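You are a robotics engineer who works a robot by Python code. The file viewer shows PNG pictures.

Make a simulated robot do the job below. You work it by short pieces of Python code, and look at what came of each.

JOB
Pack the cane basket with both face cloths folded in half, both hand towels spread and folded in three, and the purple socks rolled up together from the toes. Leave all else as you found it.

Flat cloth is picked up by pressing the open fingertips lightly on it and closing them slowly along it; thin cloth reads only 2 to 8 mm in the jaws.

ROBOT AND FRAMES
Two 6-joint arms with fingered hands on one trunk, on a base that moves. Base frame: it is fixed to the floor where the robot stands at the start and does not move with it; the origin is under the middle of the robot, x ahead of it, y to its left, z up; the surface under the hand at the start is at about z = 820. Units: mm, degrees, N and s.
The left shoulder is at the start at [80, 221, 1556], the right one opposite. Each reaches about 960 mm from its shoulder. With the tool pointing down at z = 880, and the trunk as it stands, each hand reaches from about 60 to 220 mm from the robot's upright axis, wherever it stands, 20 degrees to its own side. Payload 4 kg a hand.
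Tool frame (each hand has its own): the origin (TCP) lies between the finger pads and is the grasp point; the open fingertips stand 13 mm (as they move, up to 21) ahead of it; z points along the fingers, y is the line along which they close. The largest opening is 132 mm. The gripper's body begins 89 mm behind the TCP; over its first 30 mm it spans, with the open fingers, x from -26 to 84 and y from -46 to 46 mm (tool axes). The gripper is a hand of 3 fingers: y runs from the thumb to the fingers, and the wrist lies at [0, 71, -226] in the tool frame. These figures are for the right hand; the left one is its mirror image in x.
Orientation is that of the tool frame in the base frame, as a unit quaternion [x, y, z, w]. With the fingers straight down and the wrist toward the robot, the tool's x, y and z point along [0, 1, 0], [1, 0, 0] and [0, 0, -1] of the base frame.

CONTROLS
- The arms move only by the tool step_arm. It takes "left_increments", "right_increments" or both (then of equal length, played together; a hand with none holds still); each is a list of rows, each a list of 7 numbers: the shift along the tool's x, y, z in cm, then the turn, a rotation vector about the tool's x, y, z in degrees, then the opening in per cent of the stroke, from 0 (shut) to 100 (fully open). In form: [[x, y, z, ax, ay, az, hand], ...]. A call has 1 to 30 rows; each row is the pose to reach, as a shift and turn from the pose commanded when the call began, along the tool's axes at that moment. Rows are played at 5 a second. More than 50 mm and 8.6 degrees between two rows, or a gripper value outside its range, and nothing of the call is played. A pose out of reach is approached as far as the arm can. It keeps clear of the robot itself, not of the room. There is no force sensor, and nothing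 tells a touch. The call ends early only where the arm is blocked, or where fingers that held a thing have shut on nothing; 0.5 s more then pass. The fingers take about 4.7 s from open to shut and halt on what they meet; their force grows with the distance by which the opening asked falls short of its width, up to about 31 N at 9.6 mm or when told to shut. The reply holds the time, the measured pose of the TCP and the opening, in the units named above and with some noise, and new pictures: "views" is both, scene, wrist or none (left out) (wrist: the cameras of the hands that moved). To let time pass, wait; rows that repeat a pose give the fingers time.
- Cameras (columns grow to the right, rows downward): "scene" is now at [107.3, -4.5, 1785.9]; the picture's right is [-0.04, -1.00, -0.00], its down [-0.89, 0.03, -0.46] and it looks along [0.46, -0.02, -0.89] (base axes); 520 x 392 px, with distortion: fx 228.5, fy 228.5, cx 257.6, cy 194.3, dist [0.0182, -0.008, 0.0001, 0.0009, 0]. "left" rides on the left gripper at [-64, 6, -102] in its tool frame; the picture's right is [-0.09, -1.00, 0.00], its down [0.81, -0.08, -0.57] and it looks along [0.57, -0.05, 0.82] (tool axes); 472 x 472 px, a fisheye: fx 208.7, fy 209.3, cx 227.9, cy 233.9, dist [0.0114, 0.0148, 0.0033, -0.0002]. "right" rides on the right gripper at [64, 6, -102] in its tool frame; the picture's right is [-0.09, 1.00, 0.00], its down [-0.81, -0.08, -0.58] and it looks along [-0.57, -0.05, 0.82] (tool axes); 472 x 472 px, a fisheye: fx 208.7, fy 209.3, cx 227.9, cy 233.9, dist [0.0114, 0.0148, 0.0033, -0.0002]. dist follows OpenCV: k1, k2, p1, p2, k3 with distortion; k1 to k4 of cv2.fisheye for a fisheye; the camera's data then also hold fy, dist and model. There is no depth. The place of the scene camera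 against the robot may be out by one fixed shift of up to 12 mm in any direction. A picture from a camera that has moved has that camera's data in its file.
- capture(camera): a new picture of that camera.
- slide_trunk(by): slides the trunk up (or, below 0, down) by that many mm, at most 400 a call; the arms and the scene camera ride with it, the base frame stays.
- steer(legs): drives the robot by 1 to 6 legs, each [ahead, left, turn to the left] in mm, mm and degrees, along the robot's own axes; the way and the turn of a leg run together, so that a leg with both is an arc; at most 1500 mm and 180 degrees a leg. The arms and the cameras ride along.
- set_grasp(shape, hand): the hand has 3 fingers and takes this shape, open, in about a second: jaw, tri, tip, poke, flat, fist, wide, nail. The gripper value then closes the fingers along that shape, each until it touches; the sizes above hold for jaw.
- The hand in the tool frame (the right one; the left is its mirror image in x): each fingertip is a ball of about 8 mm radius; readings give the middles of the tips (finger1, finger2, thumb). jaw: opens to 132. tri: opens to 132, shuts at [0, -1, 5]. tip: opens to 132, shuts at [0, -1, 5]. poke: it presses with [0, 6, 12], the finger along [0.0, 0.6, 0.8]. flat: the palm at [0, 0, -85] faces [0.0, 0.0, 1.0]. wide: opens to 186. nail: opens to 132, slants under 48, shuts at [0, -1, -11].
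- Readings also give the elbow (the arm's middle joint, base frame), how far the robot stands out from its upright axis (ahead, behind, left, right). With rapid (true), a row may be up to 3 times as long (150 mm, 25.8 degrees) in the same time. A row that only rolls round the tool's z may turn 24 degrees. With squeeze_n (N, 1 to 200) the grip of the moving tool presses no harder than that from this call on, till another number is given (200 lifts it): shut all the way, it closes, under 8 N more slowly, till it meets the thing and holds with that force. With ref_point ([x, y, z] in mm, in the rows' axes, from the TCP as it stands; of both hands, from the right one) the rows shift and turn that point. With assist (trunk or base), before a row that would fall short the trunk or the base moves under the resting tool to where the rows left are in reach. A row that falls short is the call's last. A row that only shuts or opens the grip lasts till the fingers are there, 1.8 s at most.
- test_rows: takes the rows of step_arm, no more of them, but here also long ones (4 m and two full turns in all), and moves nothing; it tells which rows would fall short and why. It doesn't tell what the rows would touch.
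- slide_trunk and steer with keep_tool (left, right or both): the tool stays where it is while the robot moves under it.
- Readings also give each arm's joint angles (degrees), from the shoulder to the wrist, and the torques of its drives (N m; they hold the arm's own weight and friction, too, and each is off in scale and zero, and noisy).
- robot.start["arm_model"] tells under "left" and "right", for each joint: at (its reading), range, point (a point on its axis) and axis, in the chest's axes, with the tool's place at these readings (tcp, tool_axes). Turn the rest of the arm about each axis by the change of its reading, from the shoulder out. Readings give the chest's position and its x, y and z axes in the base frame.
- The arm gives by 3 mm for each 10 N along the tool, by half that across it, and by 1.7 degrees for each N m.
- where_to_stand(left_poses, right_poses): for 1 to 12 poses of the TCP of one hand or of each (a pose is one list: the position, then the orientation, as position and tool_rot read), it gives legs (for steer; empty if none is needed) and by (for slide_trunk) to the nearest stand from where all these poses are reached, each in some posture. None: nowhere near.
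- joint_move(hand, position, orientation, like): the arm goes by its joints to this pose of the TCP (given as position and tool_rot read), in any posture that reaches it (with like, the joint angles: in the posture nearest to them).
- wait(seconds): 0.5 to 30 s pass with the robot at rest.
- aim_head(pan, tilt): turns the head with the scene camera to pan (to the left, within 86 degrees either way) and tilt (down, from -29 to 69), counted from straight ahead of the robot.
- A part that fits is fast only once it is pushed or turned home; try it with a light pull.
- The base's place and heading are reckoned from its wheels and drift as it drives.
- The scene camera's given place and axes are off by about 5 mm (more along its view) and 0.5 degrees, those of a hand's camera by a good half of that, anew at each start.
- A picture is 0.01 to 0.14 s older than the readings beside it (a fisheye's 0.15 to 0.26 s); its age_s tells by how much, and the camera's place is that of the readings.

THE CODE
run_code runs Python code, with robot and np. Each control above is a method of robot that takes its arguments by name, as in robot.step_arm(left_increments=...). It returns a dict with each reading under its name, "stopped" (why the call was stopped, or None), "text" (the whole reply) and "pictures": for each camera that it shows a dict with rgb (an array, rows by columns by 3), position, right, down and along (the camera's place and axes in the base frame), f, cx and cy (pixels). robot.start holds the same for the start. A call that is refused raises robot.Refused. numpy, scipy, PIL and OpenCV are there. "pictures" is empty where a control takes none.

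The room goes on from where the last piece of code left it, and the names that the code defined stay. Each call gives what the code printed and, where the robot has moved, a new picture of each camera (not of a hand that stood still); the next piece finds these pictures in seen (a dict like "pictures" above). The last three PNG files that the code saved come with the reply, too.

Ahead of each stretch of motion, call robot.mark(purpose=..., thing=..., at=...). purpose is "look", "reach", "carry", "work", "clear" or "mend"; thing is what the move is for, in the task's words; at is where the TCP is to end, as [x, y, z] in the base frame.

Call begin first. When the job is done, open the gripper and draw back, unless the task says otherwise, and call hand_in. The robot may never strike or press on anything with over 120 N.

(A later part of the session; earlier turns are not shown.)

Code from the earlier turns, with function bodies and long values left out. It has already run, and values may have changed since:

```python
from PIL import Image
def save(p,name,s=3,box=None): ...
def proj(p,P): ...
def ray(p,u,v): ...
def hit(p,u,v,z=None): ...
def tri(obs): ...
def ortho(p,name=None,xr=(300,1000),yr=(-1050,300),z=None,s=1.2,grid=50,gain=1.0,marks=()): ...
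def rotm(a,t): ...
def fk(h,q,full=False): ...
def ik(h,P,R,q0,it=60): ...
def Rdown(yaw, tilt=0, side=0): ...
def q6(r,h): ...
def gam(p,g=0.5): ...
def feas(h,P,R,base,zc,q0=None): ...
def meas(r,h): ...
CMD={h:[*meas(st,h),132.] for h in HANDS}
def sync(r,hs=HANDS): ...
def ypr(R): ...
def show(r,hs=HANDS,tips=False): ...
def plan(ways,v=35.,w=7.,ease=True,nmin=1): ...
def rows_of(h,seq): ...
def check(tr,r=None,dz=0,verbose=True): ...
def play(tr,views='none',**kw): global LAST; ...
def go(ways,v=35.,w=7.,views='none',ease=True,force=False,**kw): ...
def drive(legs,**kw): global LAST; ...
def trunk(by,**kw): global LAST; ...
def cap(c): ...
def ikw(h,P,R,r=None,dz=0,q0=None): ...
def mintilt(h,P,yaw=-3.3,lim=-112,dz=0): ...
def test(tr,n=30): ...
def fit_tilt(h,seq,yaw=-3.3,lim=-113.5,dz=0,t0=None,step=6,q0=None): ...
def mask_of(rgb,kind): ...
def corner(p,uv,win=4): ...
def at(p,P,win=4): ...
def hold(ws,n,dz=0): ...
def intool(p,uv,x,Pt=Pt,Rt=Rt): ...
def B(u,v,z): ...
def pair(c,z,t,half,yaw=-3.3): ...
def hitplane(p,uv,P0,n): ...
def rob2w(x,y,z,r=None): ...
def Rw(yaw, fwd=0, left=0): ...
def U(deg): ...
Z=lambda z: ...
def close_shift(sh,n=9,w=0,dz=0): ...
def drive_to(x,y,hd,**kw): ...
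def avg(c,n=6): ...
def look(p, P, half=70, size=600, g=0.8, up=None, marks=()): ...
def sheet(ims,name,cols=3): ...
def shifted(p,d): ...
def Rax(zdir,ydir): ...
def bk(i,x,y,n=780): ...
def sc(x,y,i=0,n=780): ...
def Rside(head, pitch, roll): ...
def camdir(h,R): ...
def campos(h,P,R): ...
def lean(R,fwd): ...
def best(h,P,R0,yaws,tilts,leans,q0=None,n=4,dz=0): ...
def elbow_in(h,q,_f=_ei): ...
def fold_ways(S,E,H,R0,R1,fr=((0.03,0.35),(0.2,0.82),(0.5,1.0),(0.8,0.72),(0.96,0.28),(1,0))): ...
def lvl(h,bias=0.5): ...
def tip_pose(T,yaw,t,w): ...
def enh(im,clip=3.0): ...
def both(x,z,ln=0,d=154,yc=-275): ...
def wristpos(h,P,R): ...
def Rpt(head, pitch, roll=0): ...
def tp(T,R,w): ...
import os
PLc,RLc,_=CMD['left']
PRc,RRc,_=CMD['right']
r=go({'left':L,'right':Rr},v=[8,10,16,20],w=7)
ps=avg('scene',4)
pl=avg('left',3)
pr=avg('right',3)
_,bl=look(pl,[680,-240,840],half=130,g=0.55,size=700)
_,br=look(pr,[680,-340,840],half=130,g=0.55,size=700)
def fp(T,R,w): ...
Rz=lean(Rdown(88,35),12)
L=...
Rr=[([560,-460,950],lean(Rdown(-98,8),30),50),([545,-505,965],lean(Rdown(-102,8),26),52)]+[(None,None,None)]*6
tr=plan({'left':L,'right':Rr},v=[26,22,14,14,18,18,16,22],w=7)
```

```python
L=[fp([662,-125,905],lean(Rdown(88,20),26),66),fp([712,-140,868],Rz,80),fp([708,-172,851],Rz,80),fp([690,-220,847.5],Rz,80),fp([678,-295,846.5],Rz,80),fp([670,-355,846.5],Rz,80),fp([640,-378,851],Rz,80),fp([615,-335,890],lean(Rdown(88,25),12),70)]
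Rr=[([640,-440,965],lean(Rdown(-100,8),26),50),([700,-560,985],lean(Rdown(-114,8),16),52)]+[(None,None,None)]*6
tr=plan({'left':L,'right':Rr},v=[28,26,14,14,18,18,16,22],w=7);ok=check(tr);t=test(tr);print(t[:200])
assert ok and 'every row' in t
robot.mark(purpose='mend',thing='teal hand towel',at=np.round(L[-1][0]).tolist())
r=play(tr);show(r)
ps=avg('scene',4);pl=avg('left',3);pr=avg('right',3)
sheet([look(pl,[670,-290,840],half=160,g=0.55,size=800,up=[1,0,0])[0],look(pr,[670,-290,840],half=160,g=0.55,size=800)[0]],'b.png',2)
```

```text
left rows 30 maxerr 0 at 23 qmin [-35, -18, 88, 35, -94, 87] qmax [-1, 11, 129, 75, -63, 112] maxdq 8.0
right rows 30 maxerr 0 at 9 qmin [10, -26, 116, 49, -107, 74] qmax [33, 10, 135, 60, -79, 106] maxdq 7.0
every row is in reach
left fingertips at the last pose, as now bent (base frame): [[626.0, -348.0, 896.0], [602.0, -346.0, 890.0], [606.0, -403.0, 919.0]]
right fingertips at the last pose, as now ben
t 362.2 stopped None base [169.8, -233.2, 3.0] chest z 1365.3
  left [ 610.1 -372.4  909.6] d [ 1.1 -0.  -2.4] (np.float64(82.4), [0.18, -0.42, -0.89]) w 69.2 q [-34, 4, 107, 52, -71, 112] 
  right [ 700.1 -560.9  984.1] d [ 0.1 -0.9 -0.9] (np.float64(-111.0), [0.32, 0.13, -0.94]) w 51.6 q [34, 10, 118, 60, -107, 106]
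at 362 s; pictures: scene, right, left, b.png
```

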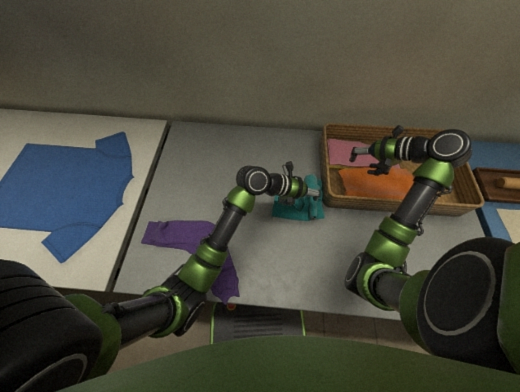

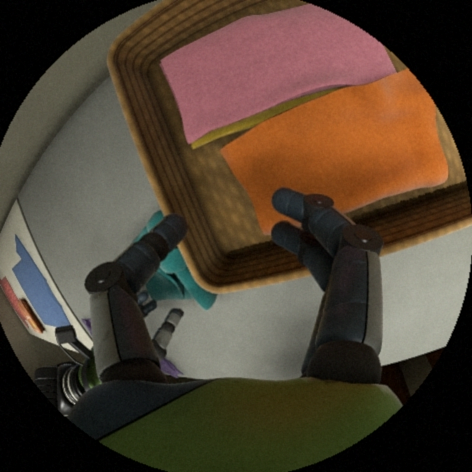

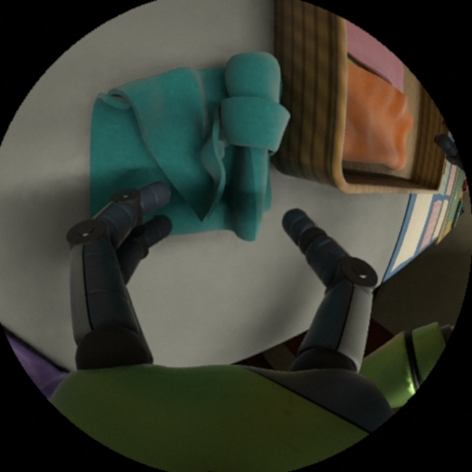

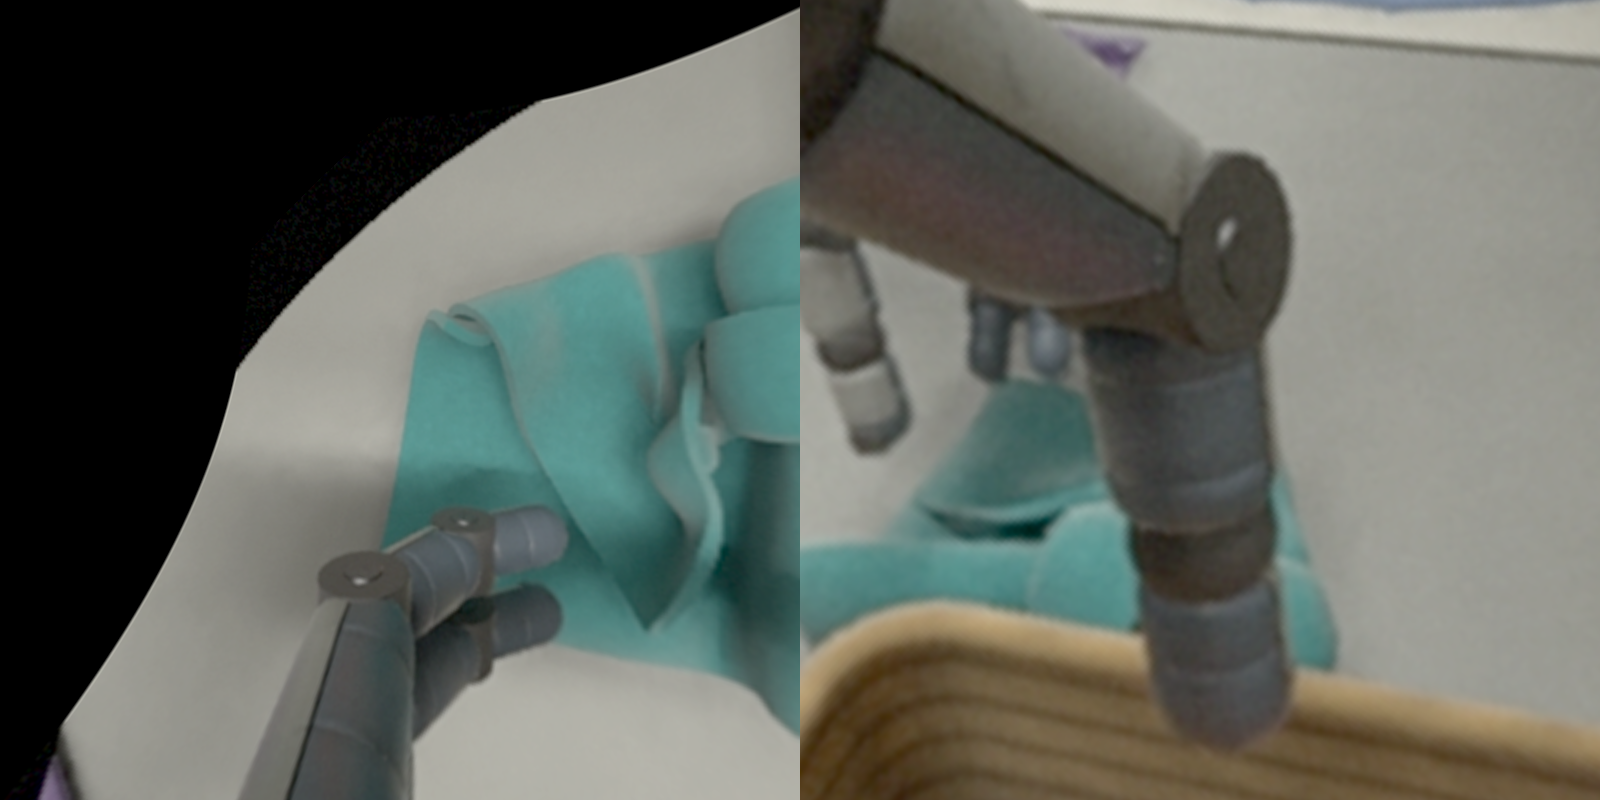

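```python
ps=avg('scene',8);pl=avg('left',10);pr=avg('right',6)
ortho(dict(pl,rgb=gam(pl,0.6)),'a.png',xr=(540,790),yr=(-500,-230),z=835,s=3.6,grid=20)
ortho(shifted(dict(ps,rgb=gam(ps,0.7)),[-7,-5,0]),'b.png',xr=(500,1020),yr=(-1020,-150),z=835,s=1.4,grid=50)
a=look(pl,[670,-380,845],half=120,g=0.55,size=900,up=[1,0,0])[0];Image.fromarray(enh(a)).save('c.png')
print(pl['position'])
```

```text
[ 656.6 -325.5 1010.7]
at 362 s; pictures: a.png, b.png, c.png
```

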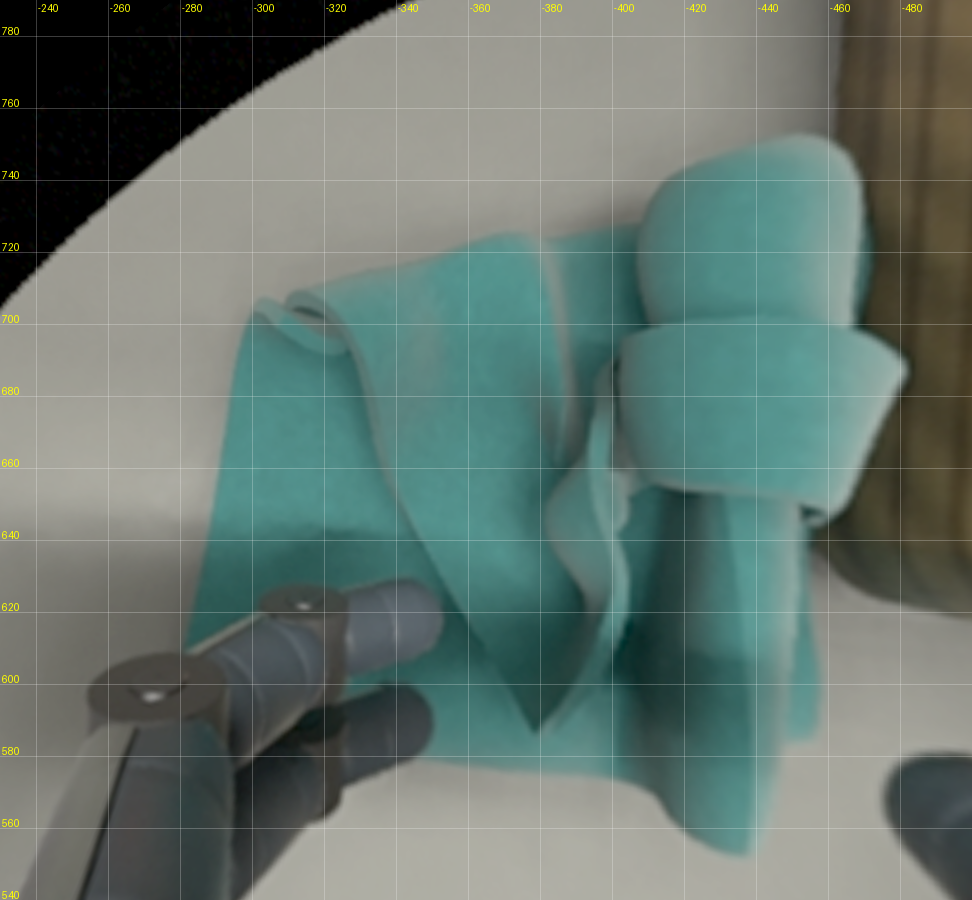

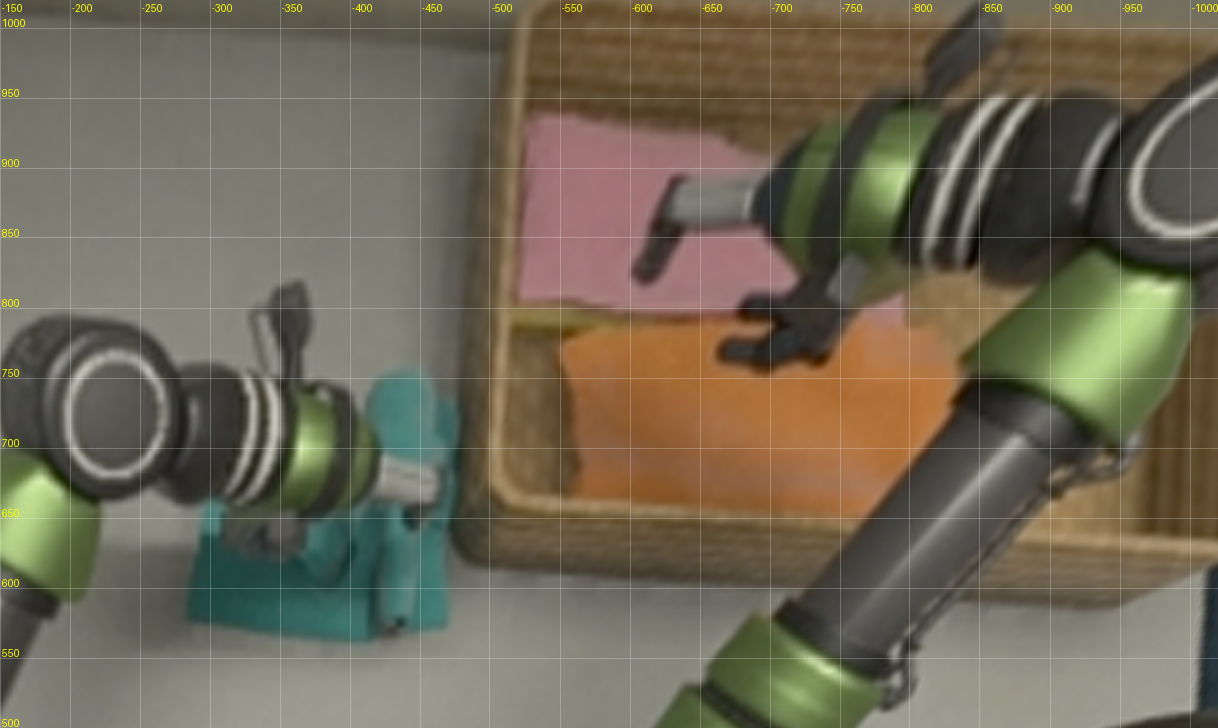

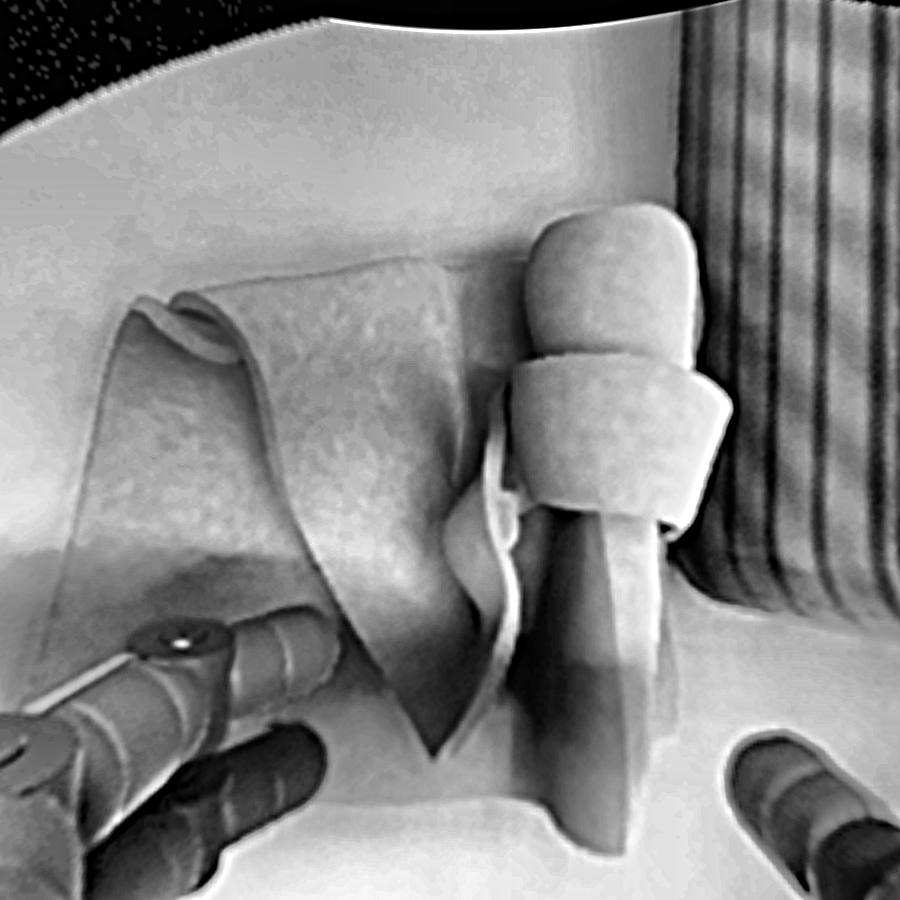

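```python
Rz=Rdown(82,35)
L=[fp([646,-304,858],Rz,52),fp([648,-304,836],Rz,52)]
tr1=plan({'left':L},v=[18,9],w=7)
robot.mark(purpose='mend',thing='teal hand towel',at=[648,-205,855])
c0=list(CMD['left']);CMD['left']=list(tr1['left'][-1])
tr2=plan({'left':[fp([658,-168,836],Rdown(89,35),52)]},v=16);CMD['left']=c0
tr={'left':tr1['left']+tr2['left']};assert check(tr)
r=play(tr);show(r,['left'],tips=True)
ps=avg('scene',4);pl=avg('left',4);pr=avg('right',4)
ortho(shifted(dict(ps,rgb=gam(ps,0.7)),[-7,-5,0]),'a.png',xr=(500,820),yr=(-500,-100),z=835,s=2,grid=50)
sheet([look(pl,[660,-290,840],half=130,g=0.55,size=800)[0],look(pr,[660,-290,840],half=130,g=0.55,size=800)[0]],'b.png',2)
```

```text
left rows 19 maxerr 0 at 10 qmin [-31, 5, 84, 56, -93, 97] qmax [-2, 11, 105, 75, -73, 111] maxdq 6.0
t 366.7 stopped None base [169.8, -233.2, 3.0] chest z 1365.3
  left [ 657.8 -193.6  858.2] d [ 0.2 -0.1 -1.5] (np.float64(88.6), [-0.01, -0.57, -0.82]) w 51.7 q [-2, 6, 91, 75, -94, 96] [[-12.3, 33.7, 4.8], [12.1, 34.3, 4.8], [-0.3, -34.5, 4.1]]
at 367 s; pictures: scene, left, a.png, b.png
```

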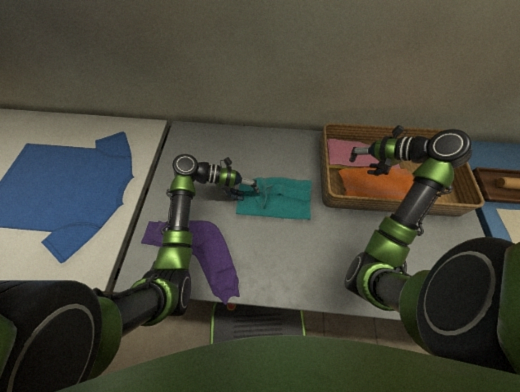

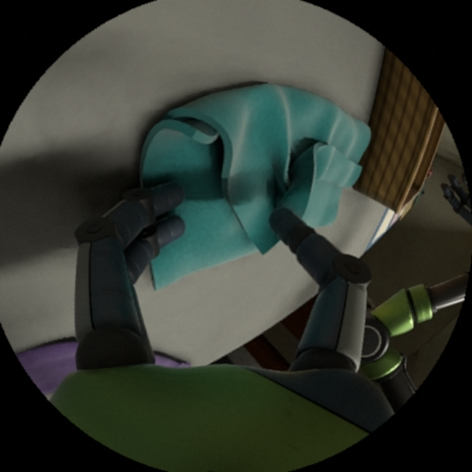

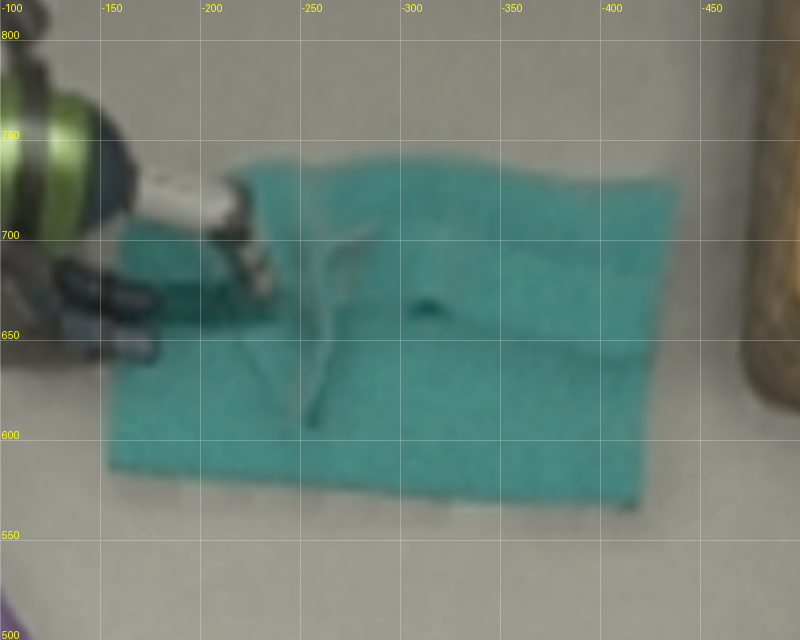

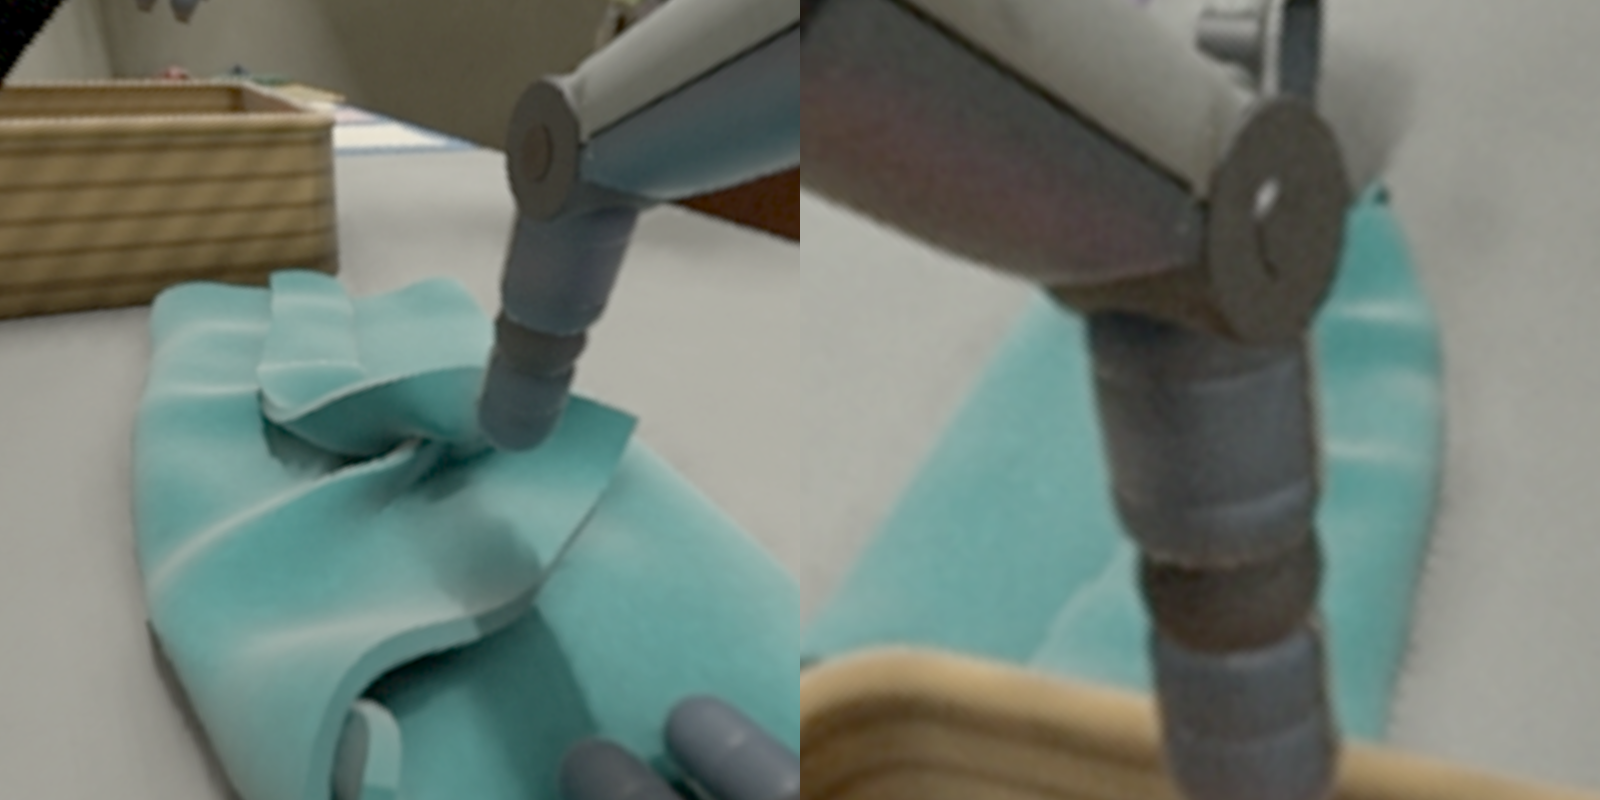

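```python
robot.mark(purpose='mend',thing='teal hand towel',at=[640,-205,890])
ways={'left':[(CMD['left'][0]+[-2,2,14],Rdown(89,32),52),([638,-205,895],Rdown(92,20),50)],
      'right':[([680,-490,975],lean(Rdown(-104,8),12),52),([660,-400,930],lean(Rdown(-95,5),5),52)]}
r=go(ways,v=[28,26]);show(r)
ps=avg('scene',4);pl=avg('left',8);pr=avg('right',8)
a,bl=look(pl,[650,-250,845],half=90,g=0.55,size=800,up=[1,0,0]);b,br=look(pr,[650,-250,845],half=90,g=0.55,size=800)
sheet([a,b],'a.png',2);sheet([enh(a),enh(b)],'b.png',2)
```

```text
t 369.1 stopped None base [169.8, -233.2, 3.0] chest z 1365.3
  left [ 638.7 -204.6  892.7] d [ 0.7  0.4 -2.3] (np.float64(92.0), [0.02, -0.34, -0.94]) w 50.4 q [-10, 4, 107, 59, -92, 112] 
  right [ 659.4 -400.5  929.8] d [-0.6 -0.5 -0.2] (np.float64(-94.3), [0.1, 0.09, -0.99]) w 51.6 q [9, 4, 119, 50, -110, 110]
at 369 s; pictures: scene, right, left, a.png, b.png
```

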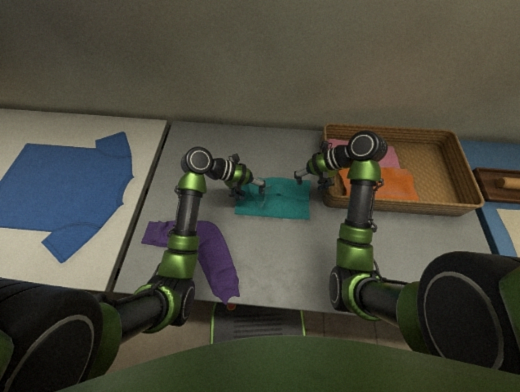

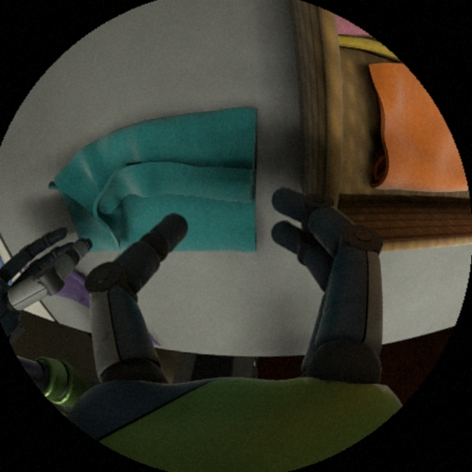

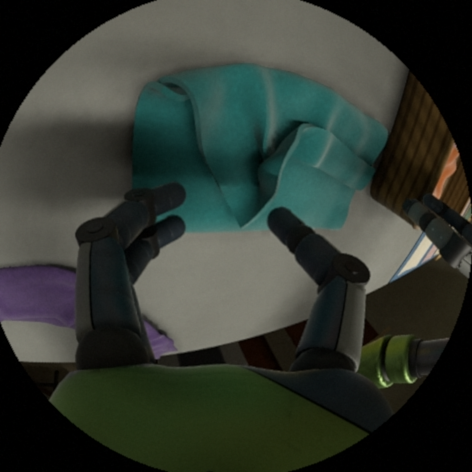

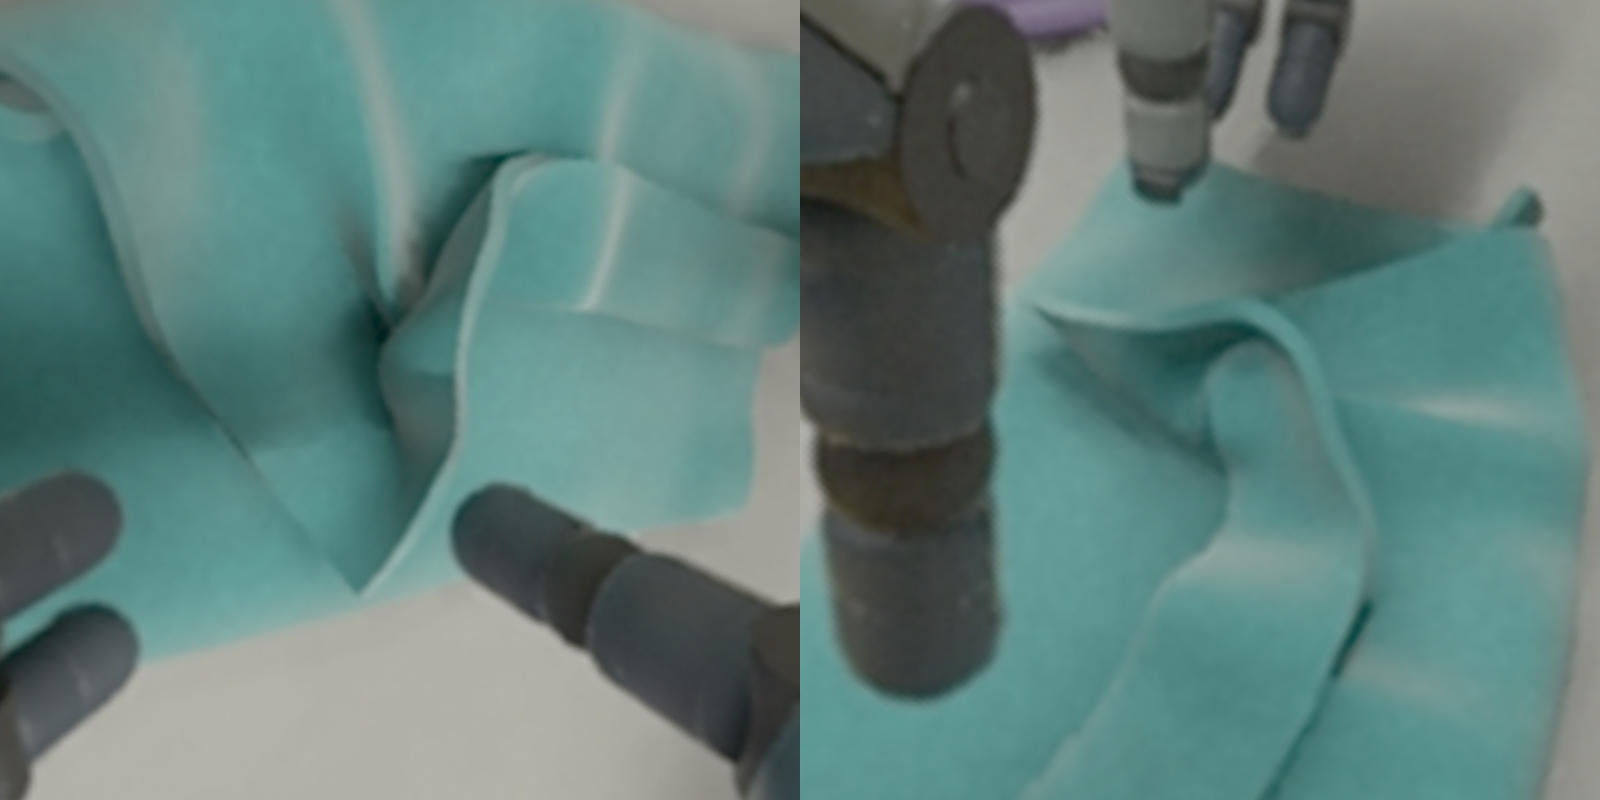

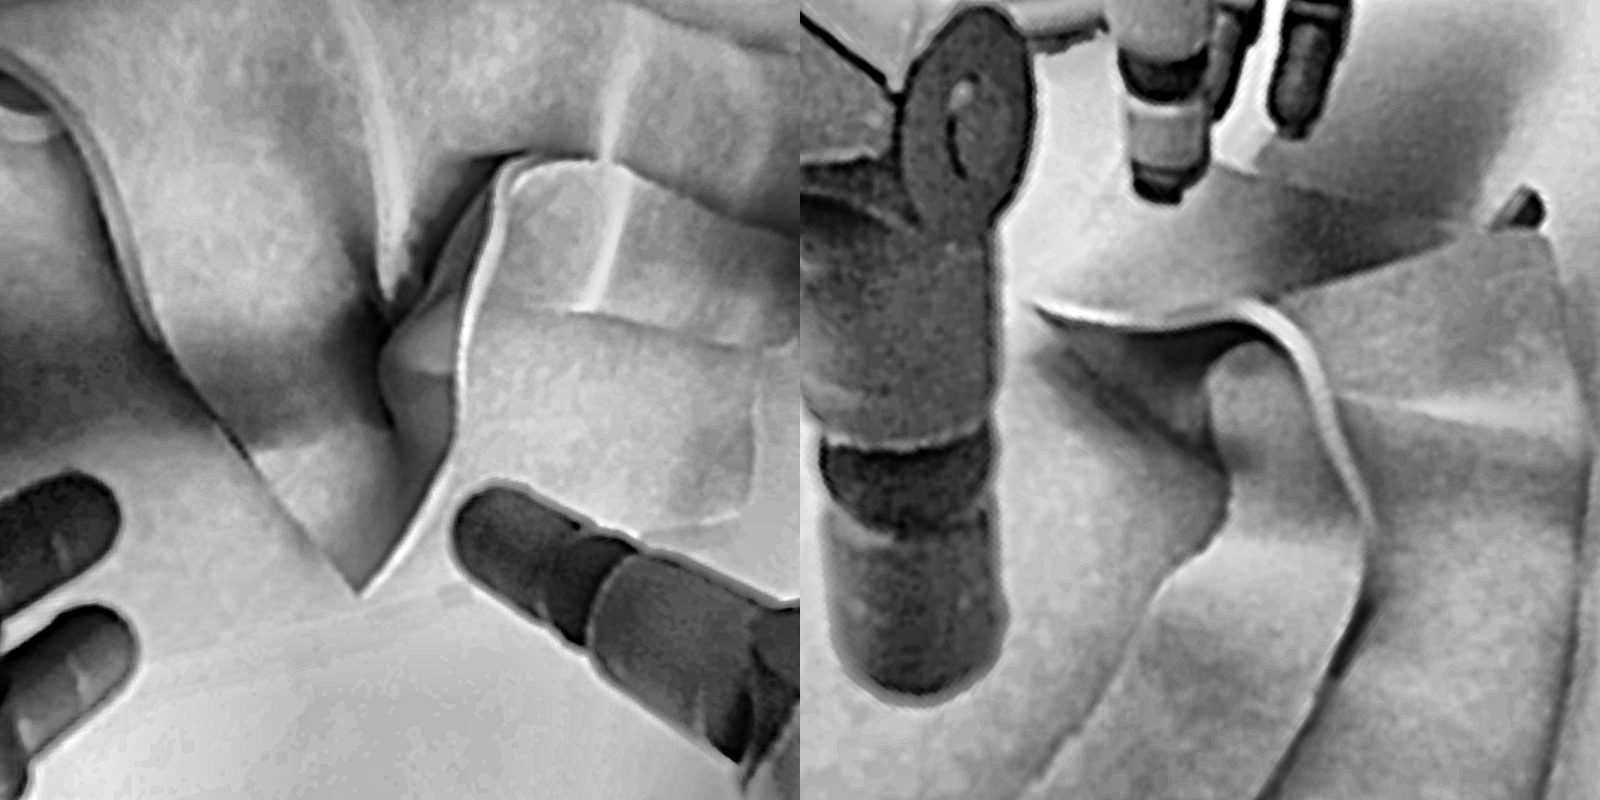

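```python
def along(back1,pt,back2,poly):
    # best match of one picture point against a polyline in the other picture
    bestv=None
    for a,b in zip(poly[:-1],poly[1:]):
        for f in np.linspace(0,1,15):
            q=np.array(a)*(1-f)+np.array(b)*f;P,e=tri([back1(*pt),back2(*q)])
            if bestv is None or e[0]<bestv[1]: bestv=(P.round(1),e[0],q.round())
    return bestv
print('corner',tri([bl(362,596),br(228,300)]))
edgeR=[(228,300),(290,314),(360,318),(430,303),(465,312),(500,350),(530,420),(570,520),(565,600)]
for pt in ((410,530),(455,450),(462,370),(480,270),(500,190)): print('free edge',pt,along(bl,pt,br,edgeR))
for z in (835,845): print(z,[hit(*bl(*p),z).round().tolist() for p in ((300,520),(245,450),(170,350),(100,180))])
print('hem right corner',[hit(pr,u,v,842).round().tolist() for u,v in ((252,168),(252,200),(256,108),(256,250))])
```

```text
corner (array([ 603.36619504, -237.90282503,  848.78736277]), [1.9, 1.9])
free edge (410, 530) (array([ 624.2, -244.6,  857.9]), 0.2, array([300., 315.]))
free edge (455, 450) (array([ 646. , -248.3,  868.7]), 0.1, array([385., 313.]))
free edge (462, 370) (array([ 663.7, -246.7,  872.4]), 0.1, array([468., 315.]))
free edge (480, 270) (array([ 680.2, -258.2,  862.4]), 0.2, array([524., 405.]))
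free edge (500, 190) (array([ 695.2, -273.2,  849.4]), 0.1, array([570., 520.]))
835 [[621.0, -229.0, 835.0], [641.0, -217.0, 835.0], [666.0, -202.0, 835.0], [698.0, -193.0, 835.0]]
845 [[627.0, -224.0, 845.0], [645.0, -213.0, 845.0], [668.0, -200.0, 845.0], [698.0, -191.0, 845.0]]
hem right corner [[671.0, -416.0, 842.0], [639.0, -411.0, 842.0], [726.0, -427.0, 842.0], [579.0, -409.0, 842.0]]
at 369 s; pictures: none, as the robot has not moved
```

```python
PF=np.array([636,-243,854.5]);RF=Rdown(80,0)
robot.mark(purpose='mend',thing='teal hand towel',at=PF.tolist())
tr=plan({'left':[([636,-240,892],Rdown(83,5),38),(PF+[0,0,14],RF,34),(PF,RF,32)]},v=[18,14,9])
for k in range(1,7): tr['left'].append((PF,RF,32*(1-k/6)))
assert check(tr)
r=play(tr);show(r,['left'],tips=True)
pl=avg('left',4);pr=avg('right',4)
sheet([look(pl,PF,half=70,g=0.55,size=700)[0],look(pr,PF,half=70,g=0.55,size=700)[0]],'a.png',2)
def Lpt(head,pitch,roll=0):
    # left hand; roll 0: fingers on the left; roll 90: fingers on top
    return rotm([0,0,1],np.radians(head))@lean(Rdown(90,0),90-pitch)@rotm([0,0,1],np.radians(roll))
for P,R in (([632,-215,880],Lpt(-10,68,35)),([628,-190,880],Lpt(-5,50,75)),([622,-185,860],Lpt(-4,50,88))):
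    print(ikw('left',np.array(P,float),R))
```

```text
left rows 14 maxerr 0 at 5 qmin [-25, 6, 98, 39, -99, 111] qmax [-13, 11, 106, 56, -93, 115] maxdq 5.0
t 373.1 stopped None base [169.8, -233.2, 3.0] chest z 1365.3
  left [ 636.9 -242.9  852.2] d [ 0.9  0.1 -2.3] (np.float64(79.9), [0.0, 0.0, -1.0]) w 10.8 q [-25, 10, 98, 39, -97, 111] [[-11.7, 6.6, 2.3], [12.2, 7.6, 2.2], [-0.1, -4.0, -0.2]]
(array([ -24.22694116,    3.60778305,  111.40395459,   33.73909836,
       -108.37682207,   72.74830121]), np.float64(0.0479648591899791))
(array([ -30.01011157,   -3.84559018,  118.37344965,    9.06027157,
       -109.84882845,   37.03449292]), np.float64(0.03812847185994182))
(array([ -32.327615  ,   -4.54940275,  115.88458316,    1.25504792,
       -110.84372156,   27.3759085 ]), np.float64(0.0006760877299497272))
at 373 s; pictures: scene, left, a.png
```

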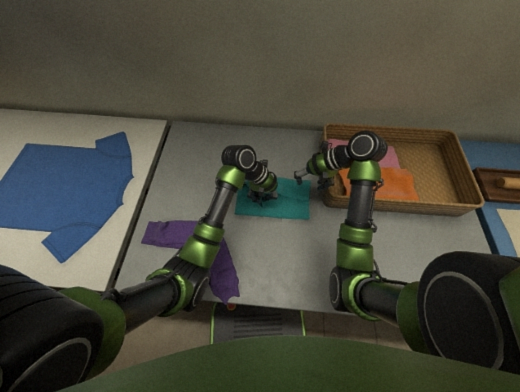

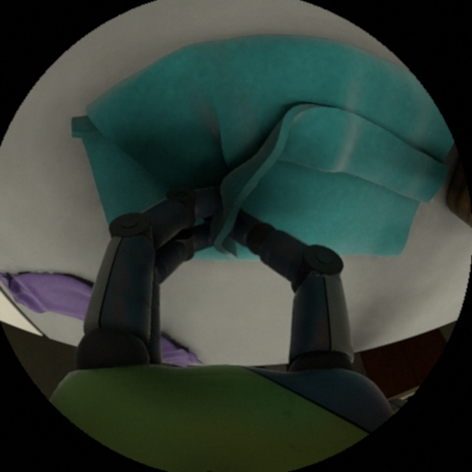

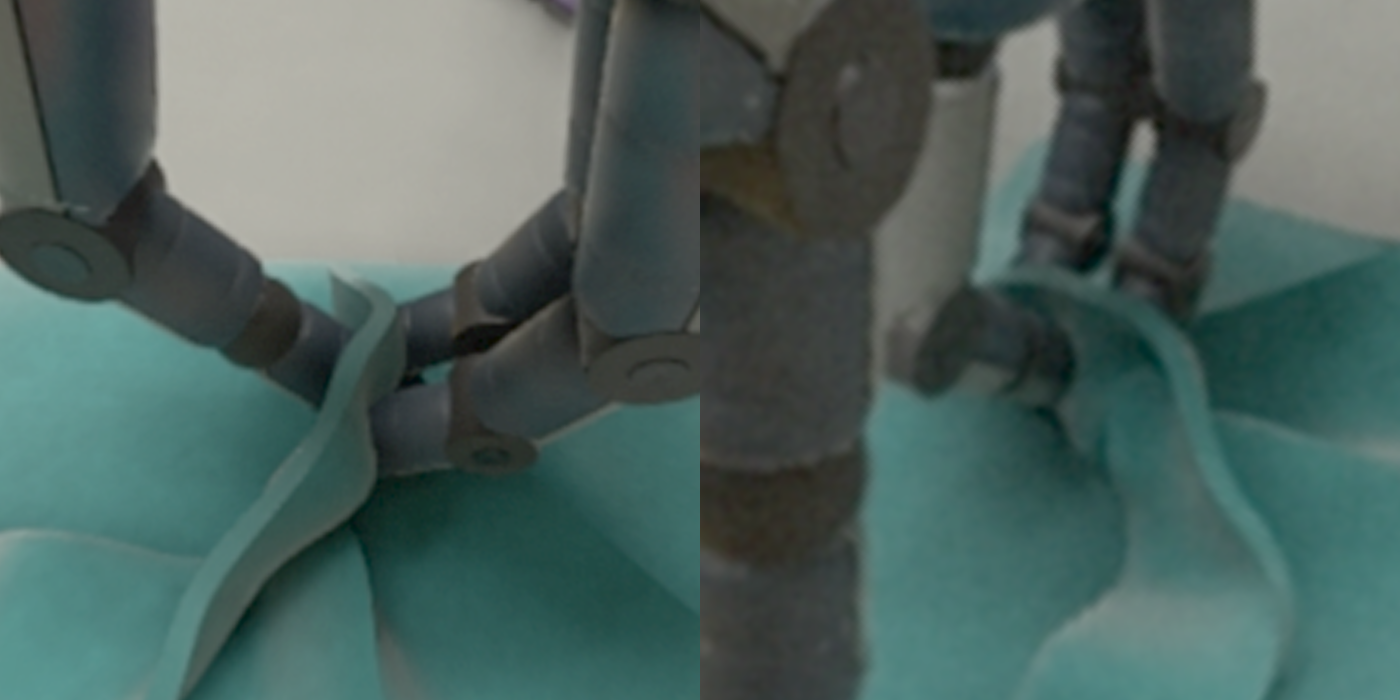

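```python
robot.mark(purpose='mend',thing='teal hand towel',at=[640,-190,880])
r=go({'left':[([638,-228,876],Lpt(-10,72,26)),([640,-200,884],Lpt(-7,54,60)),([640,-190,880],Lpt(-5,48,80))]},v=14,w=7);show(r,['left'])
pl=avg('left',6);pr=avg('right',6);ps=avg('scene',4)
a,bl=look(pl,[660,-320,845],half=130,g=0.55,size=800);b,br=look(pr,[660,-320,845],half=130,g=0.55,size=800,up=[1,0,0])
sheet([a,b],'a.png',2)
ortho(shifted(dict(ps,rgb=gam(ps,0.7)),[-7,-5,0]),'b.png',xr=(500,820),yr=(-500,-100),z=835,s=2,grid=50)
```

```text
t 376.5 stopped None base [169.8, -233.2, 3.0] chest z 1365.3
  left [ 641.  -189.3  877.4] d [ 1.   0.7 -2.6] (np.float64(8.0), [0.67, -0.06, -0.74]) w 9.0 q [-31, -4, 117, 5, -109, 32]
at 376 s; pictures: scene, left, a.png, b.png
```

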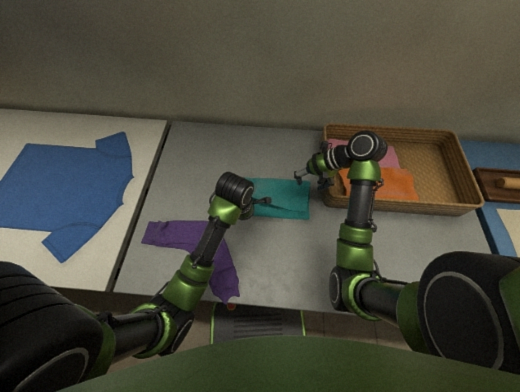

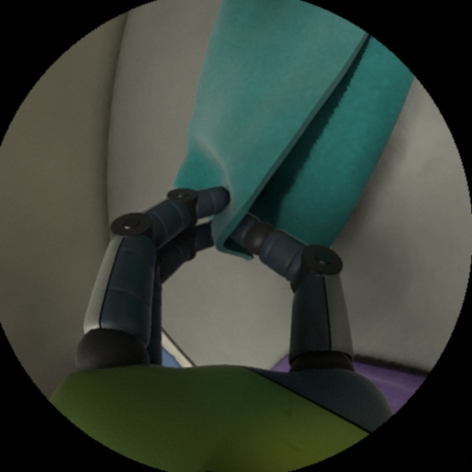

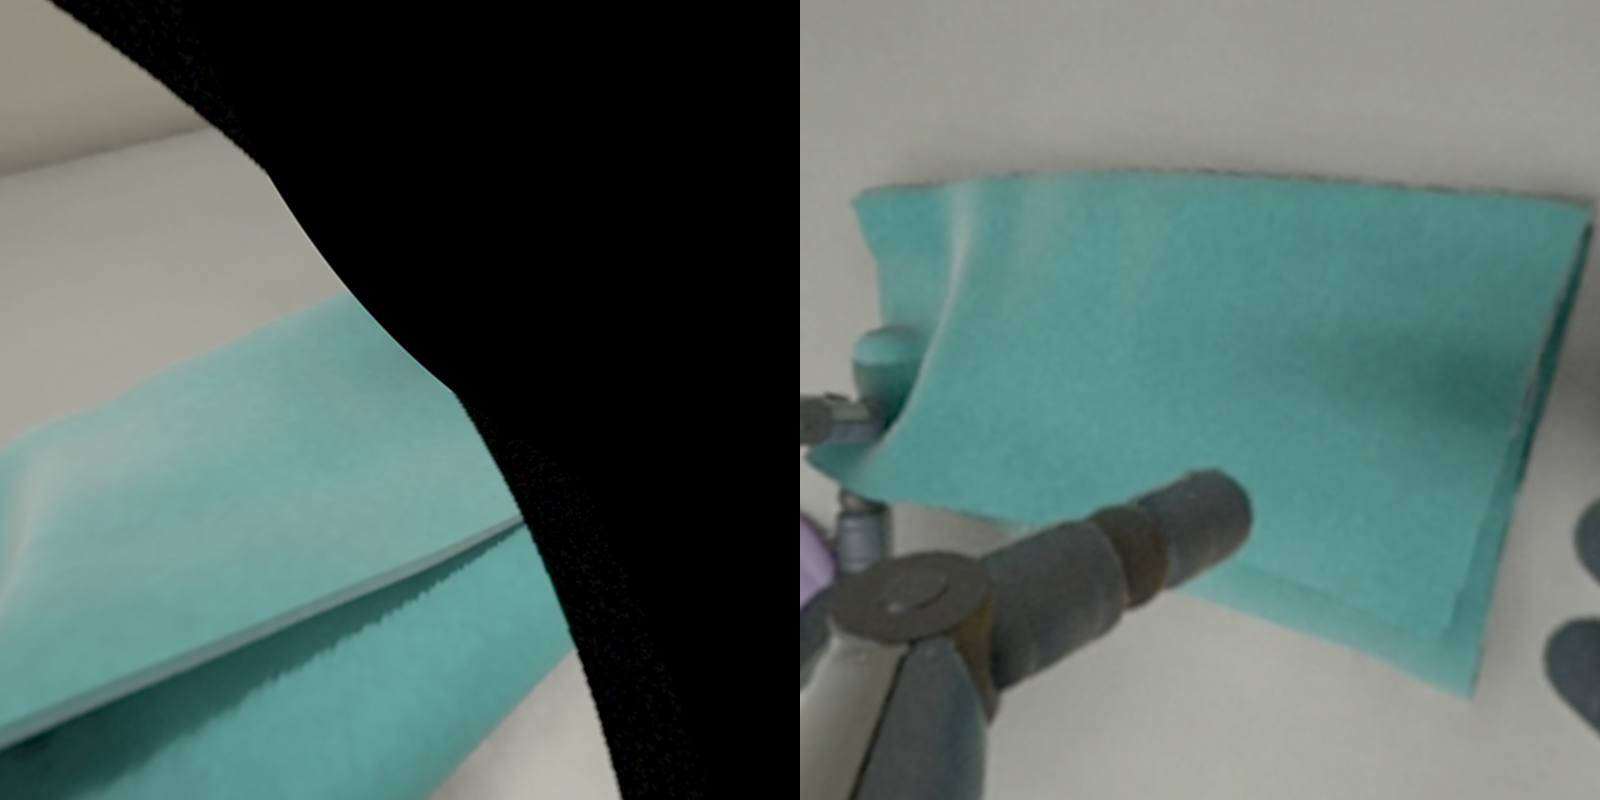

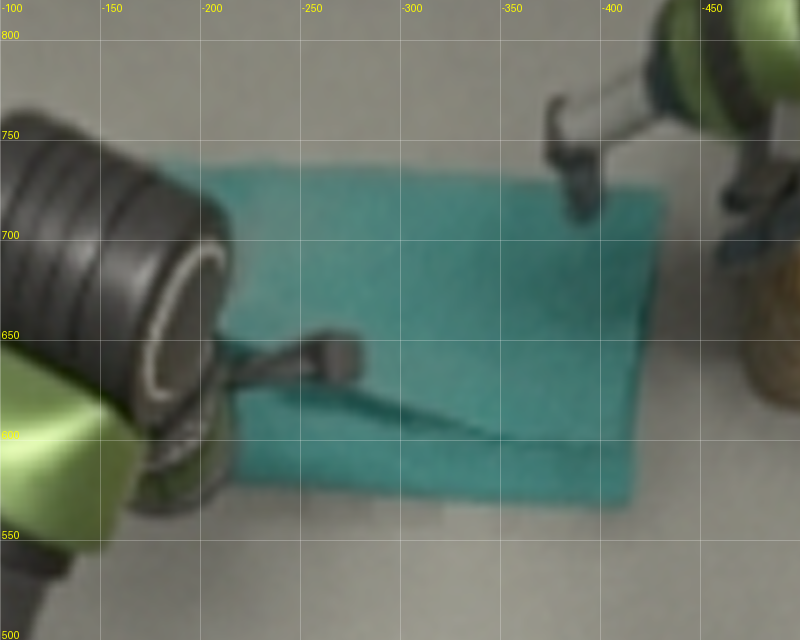

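```python
robot.mark(purpose='clear',thing='teal hand towel',at=[655,-175,905])
R0=Lpt(-4,46,86)
r=go({'left':[([627,-188,869],R0,0),([624,-188,873],R0,20),([592,-187,880],R0,26),([590,-182,910],Lpt(-4,52,62),38),([655,-175,905],Rdown(87,9.5),52)]},v=[10,10,14,18,22],w=7.5);show(r)
pl=avg('left',6);pr=avg('right',6);ps=avg('scene',4)
ortho(dict(pl,rgb=gam(pl,0.6)),'a.png',xr=(550,770),yr=(-300,-110),z=835,s=3.6,grid=20)
ortho(dict(pr,rgb=gam(pr,0.6)),'b.png',xr=(550,770),yr=(-480,-290),z=835,s=3.6,grid=20)
Image.fromarray(np.hstack([np.array(Image.open('a.png')),np.array(Image.open('b.png'))])).save('a.png');os.remove('b.png')
ortho(shifted(dict(ps,rgb=gam(ps,0.7)),[-7,-5,0]),'c.png',xr=(500,820),yr=(-500,-100),z=835,s=2,grid=50)
```

```text
t 381.7 stopped None base [169.8, -233.2, 3.0] chest z 1365.3
  left [ 655.3 -174.3  903.5] d [ 0.3  0.7 -1.5] (np.float64(86.9), [-0.0, -0.17, -0.99]) w 50.4 q [-11, 10, 106, 51, -103, 112] 
  right [ 659.2 -400.4  929.8] d [-0.8 -0.4 -0.2] (np.float64(-94.3), [0.1, 0.09, -0.99]) w 51.6 q [9, 4, 119, 50, -110, 110]
at 382 s; pictures: scene, left, a.png, c.png
```

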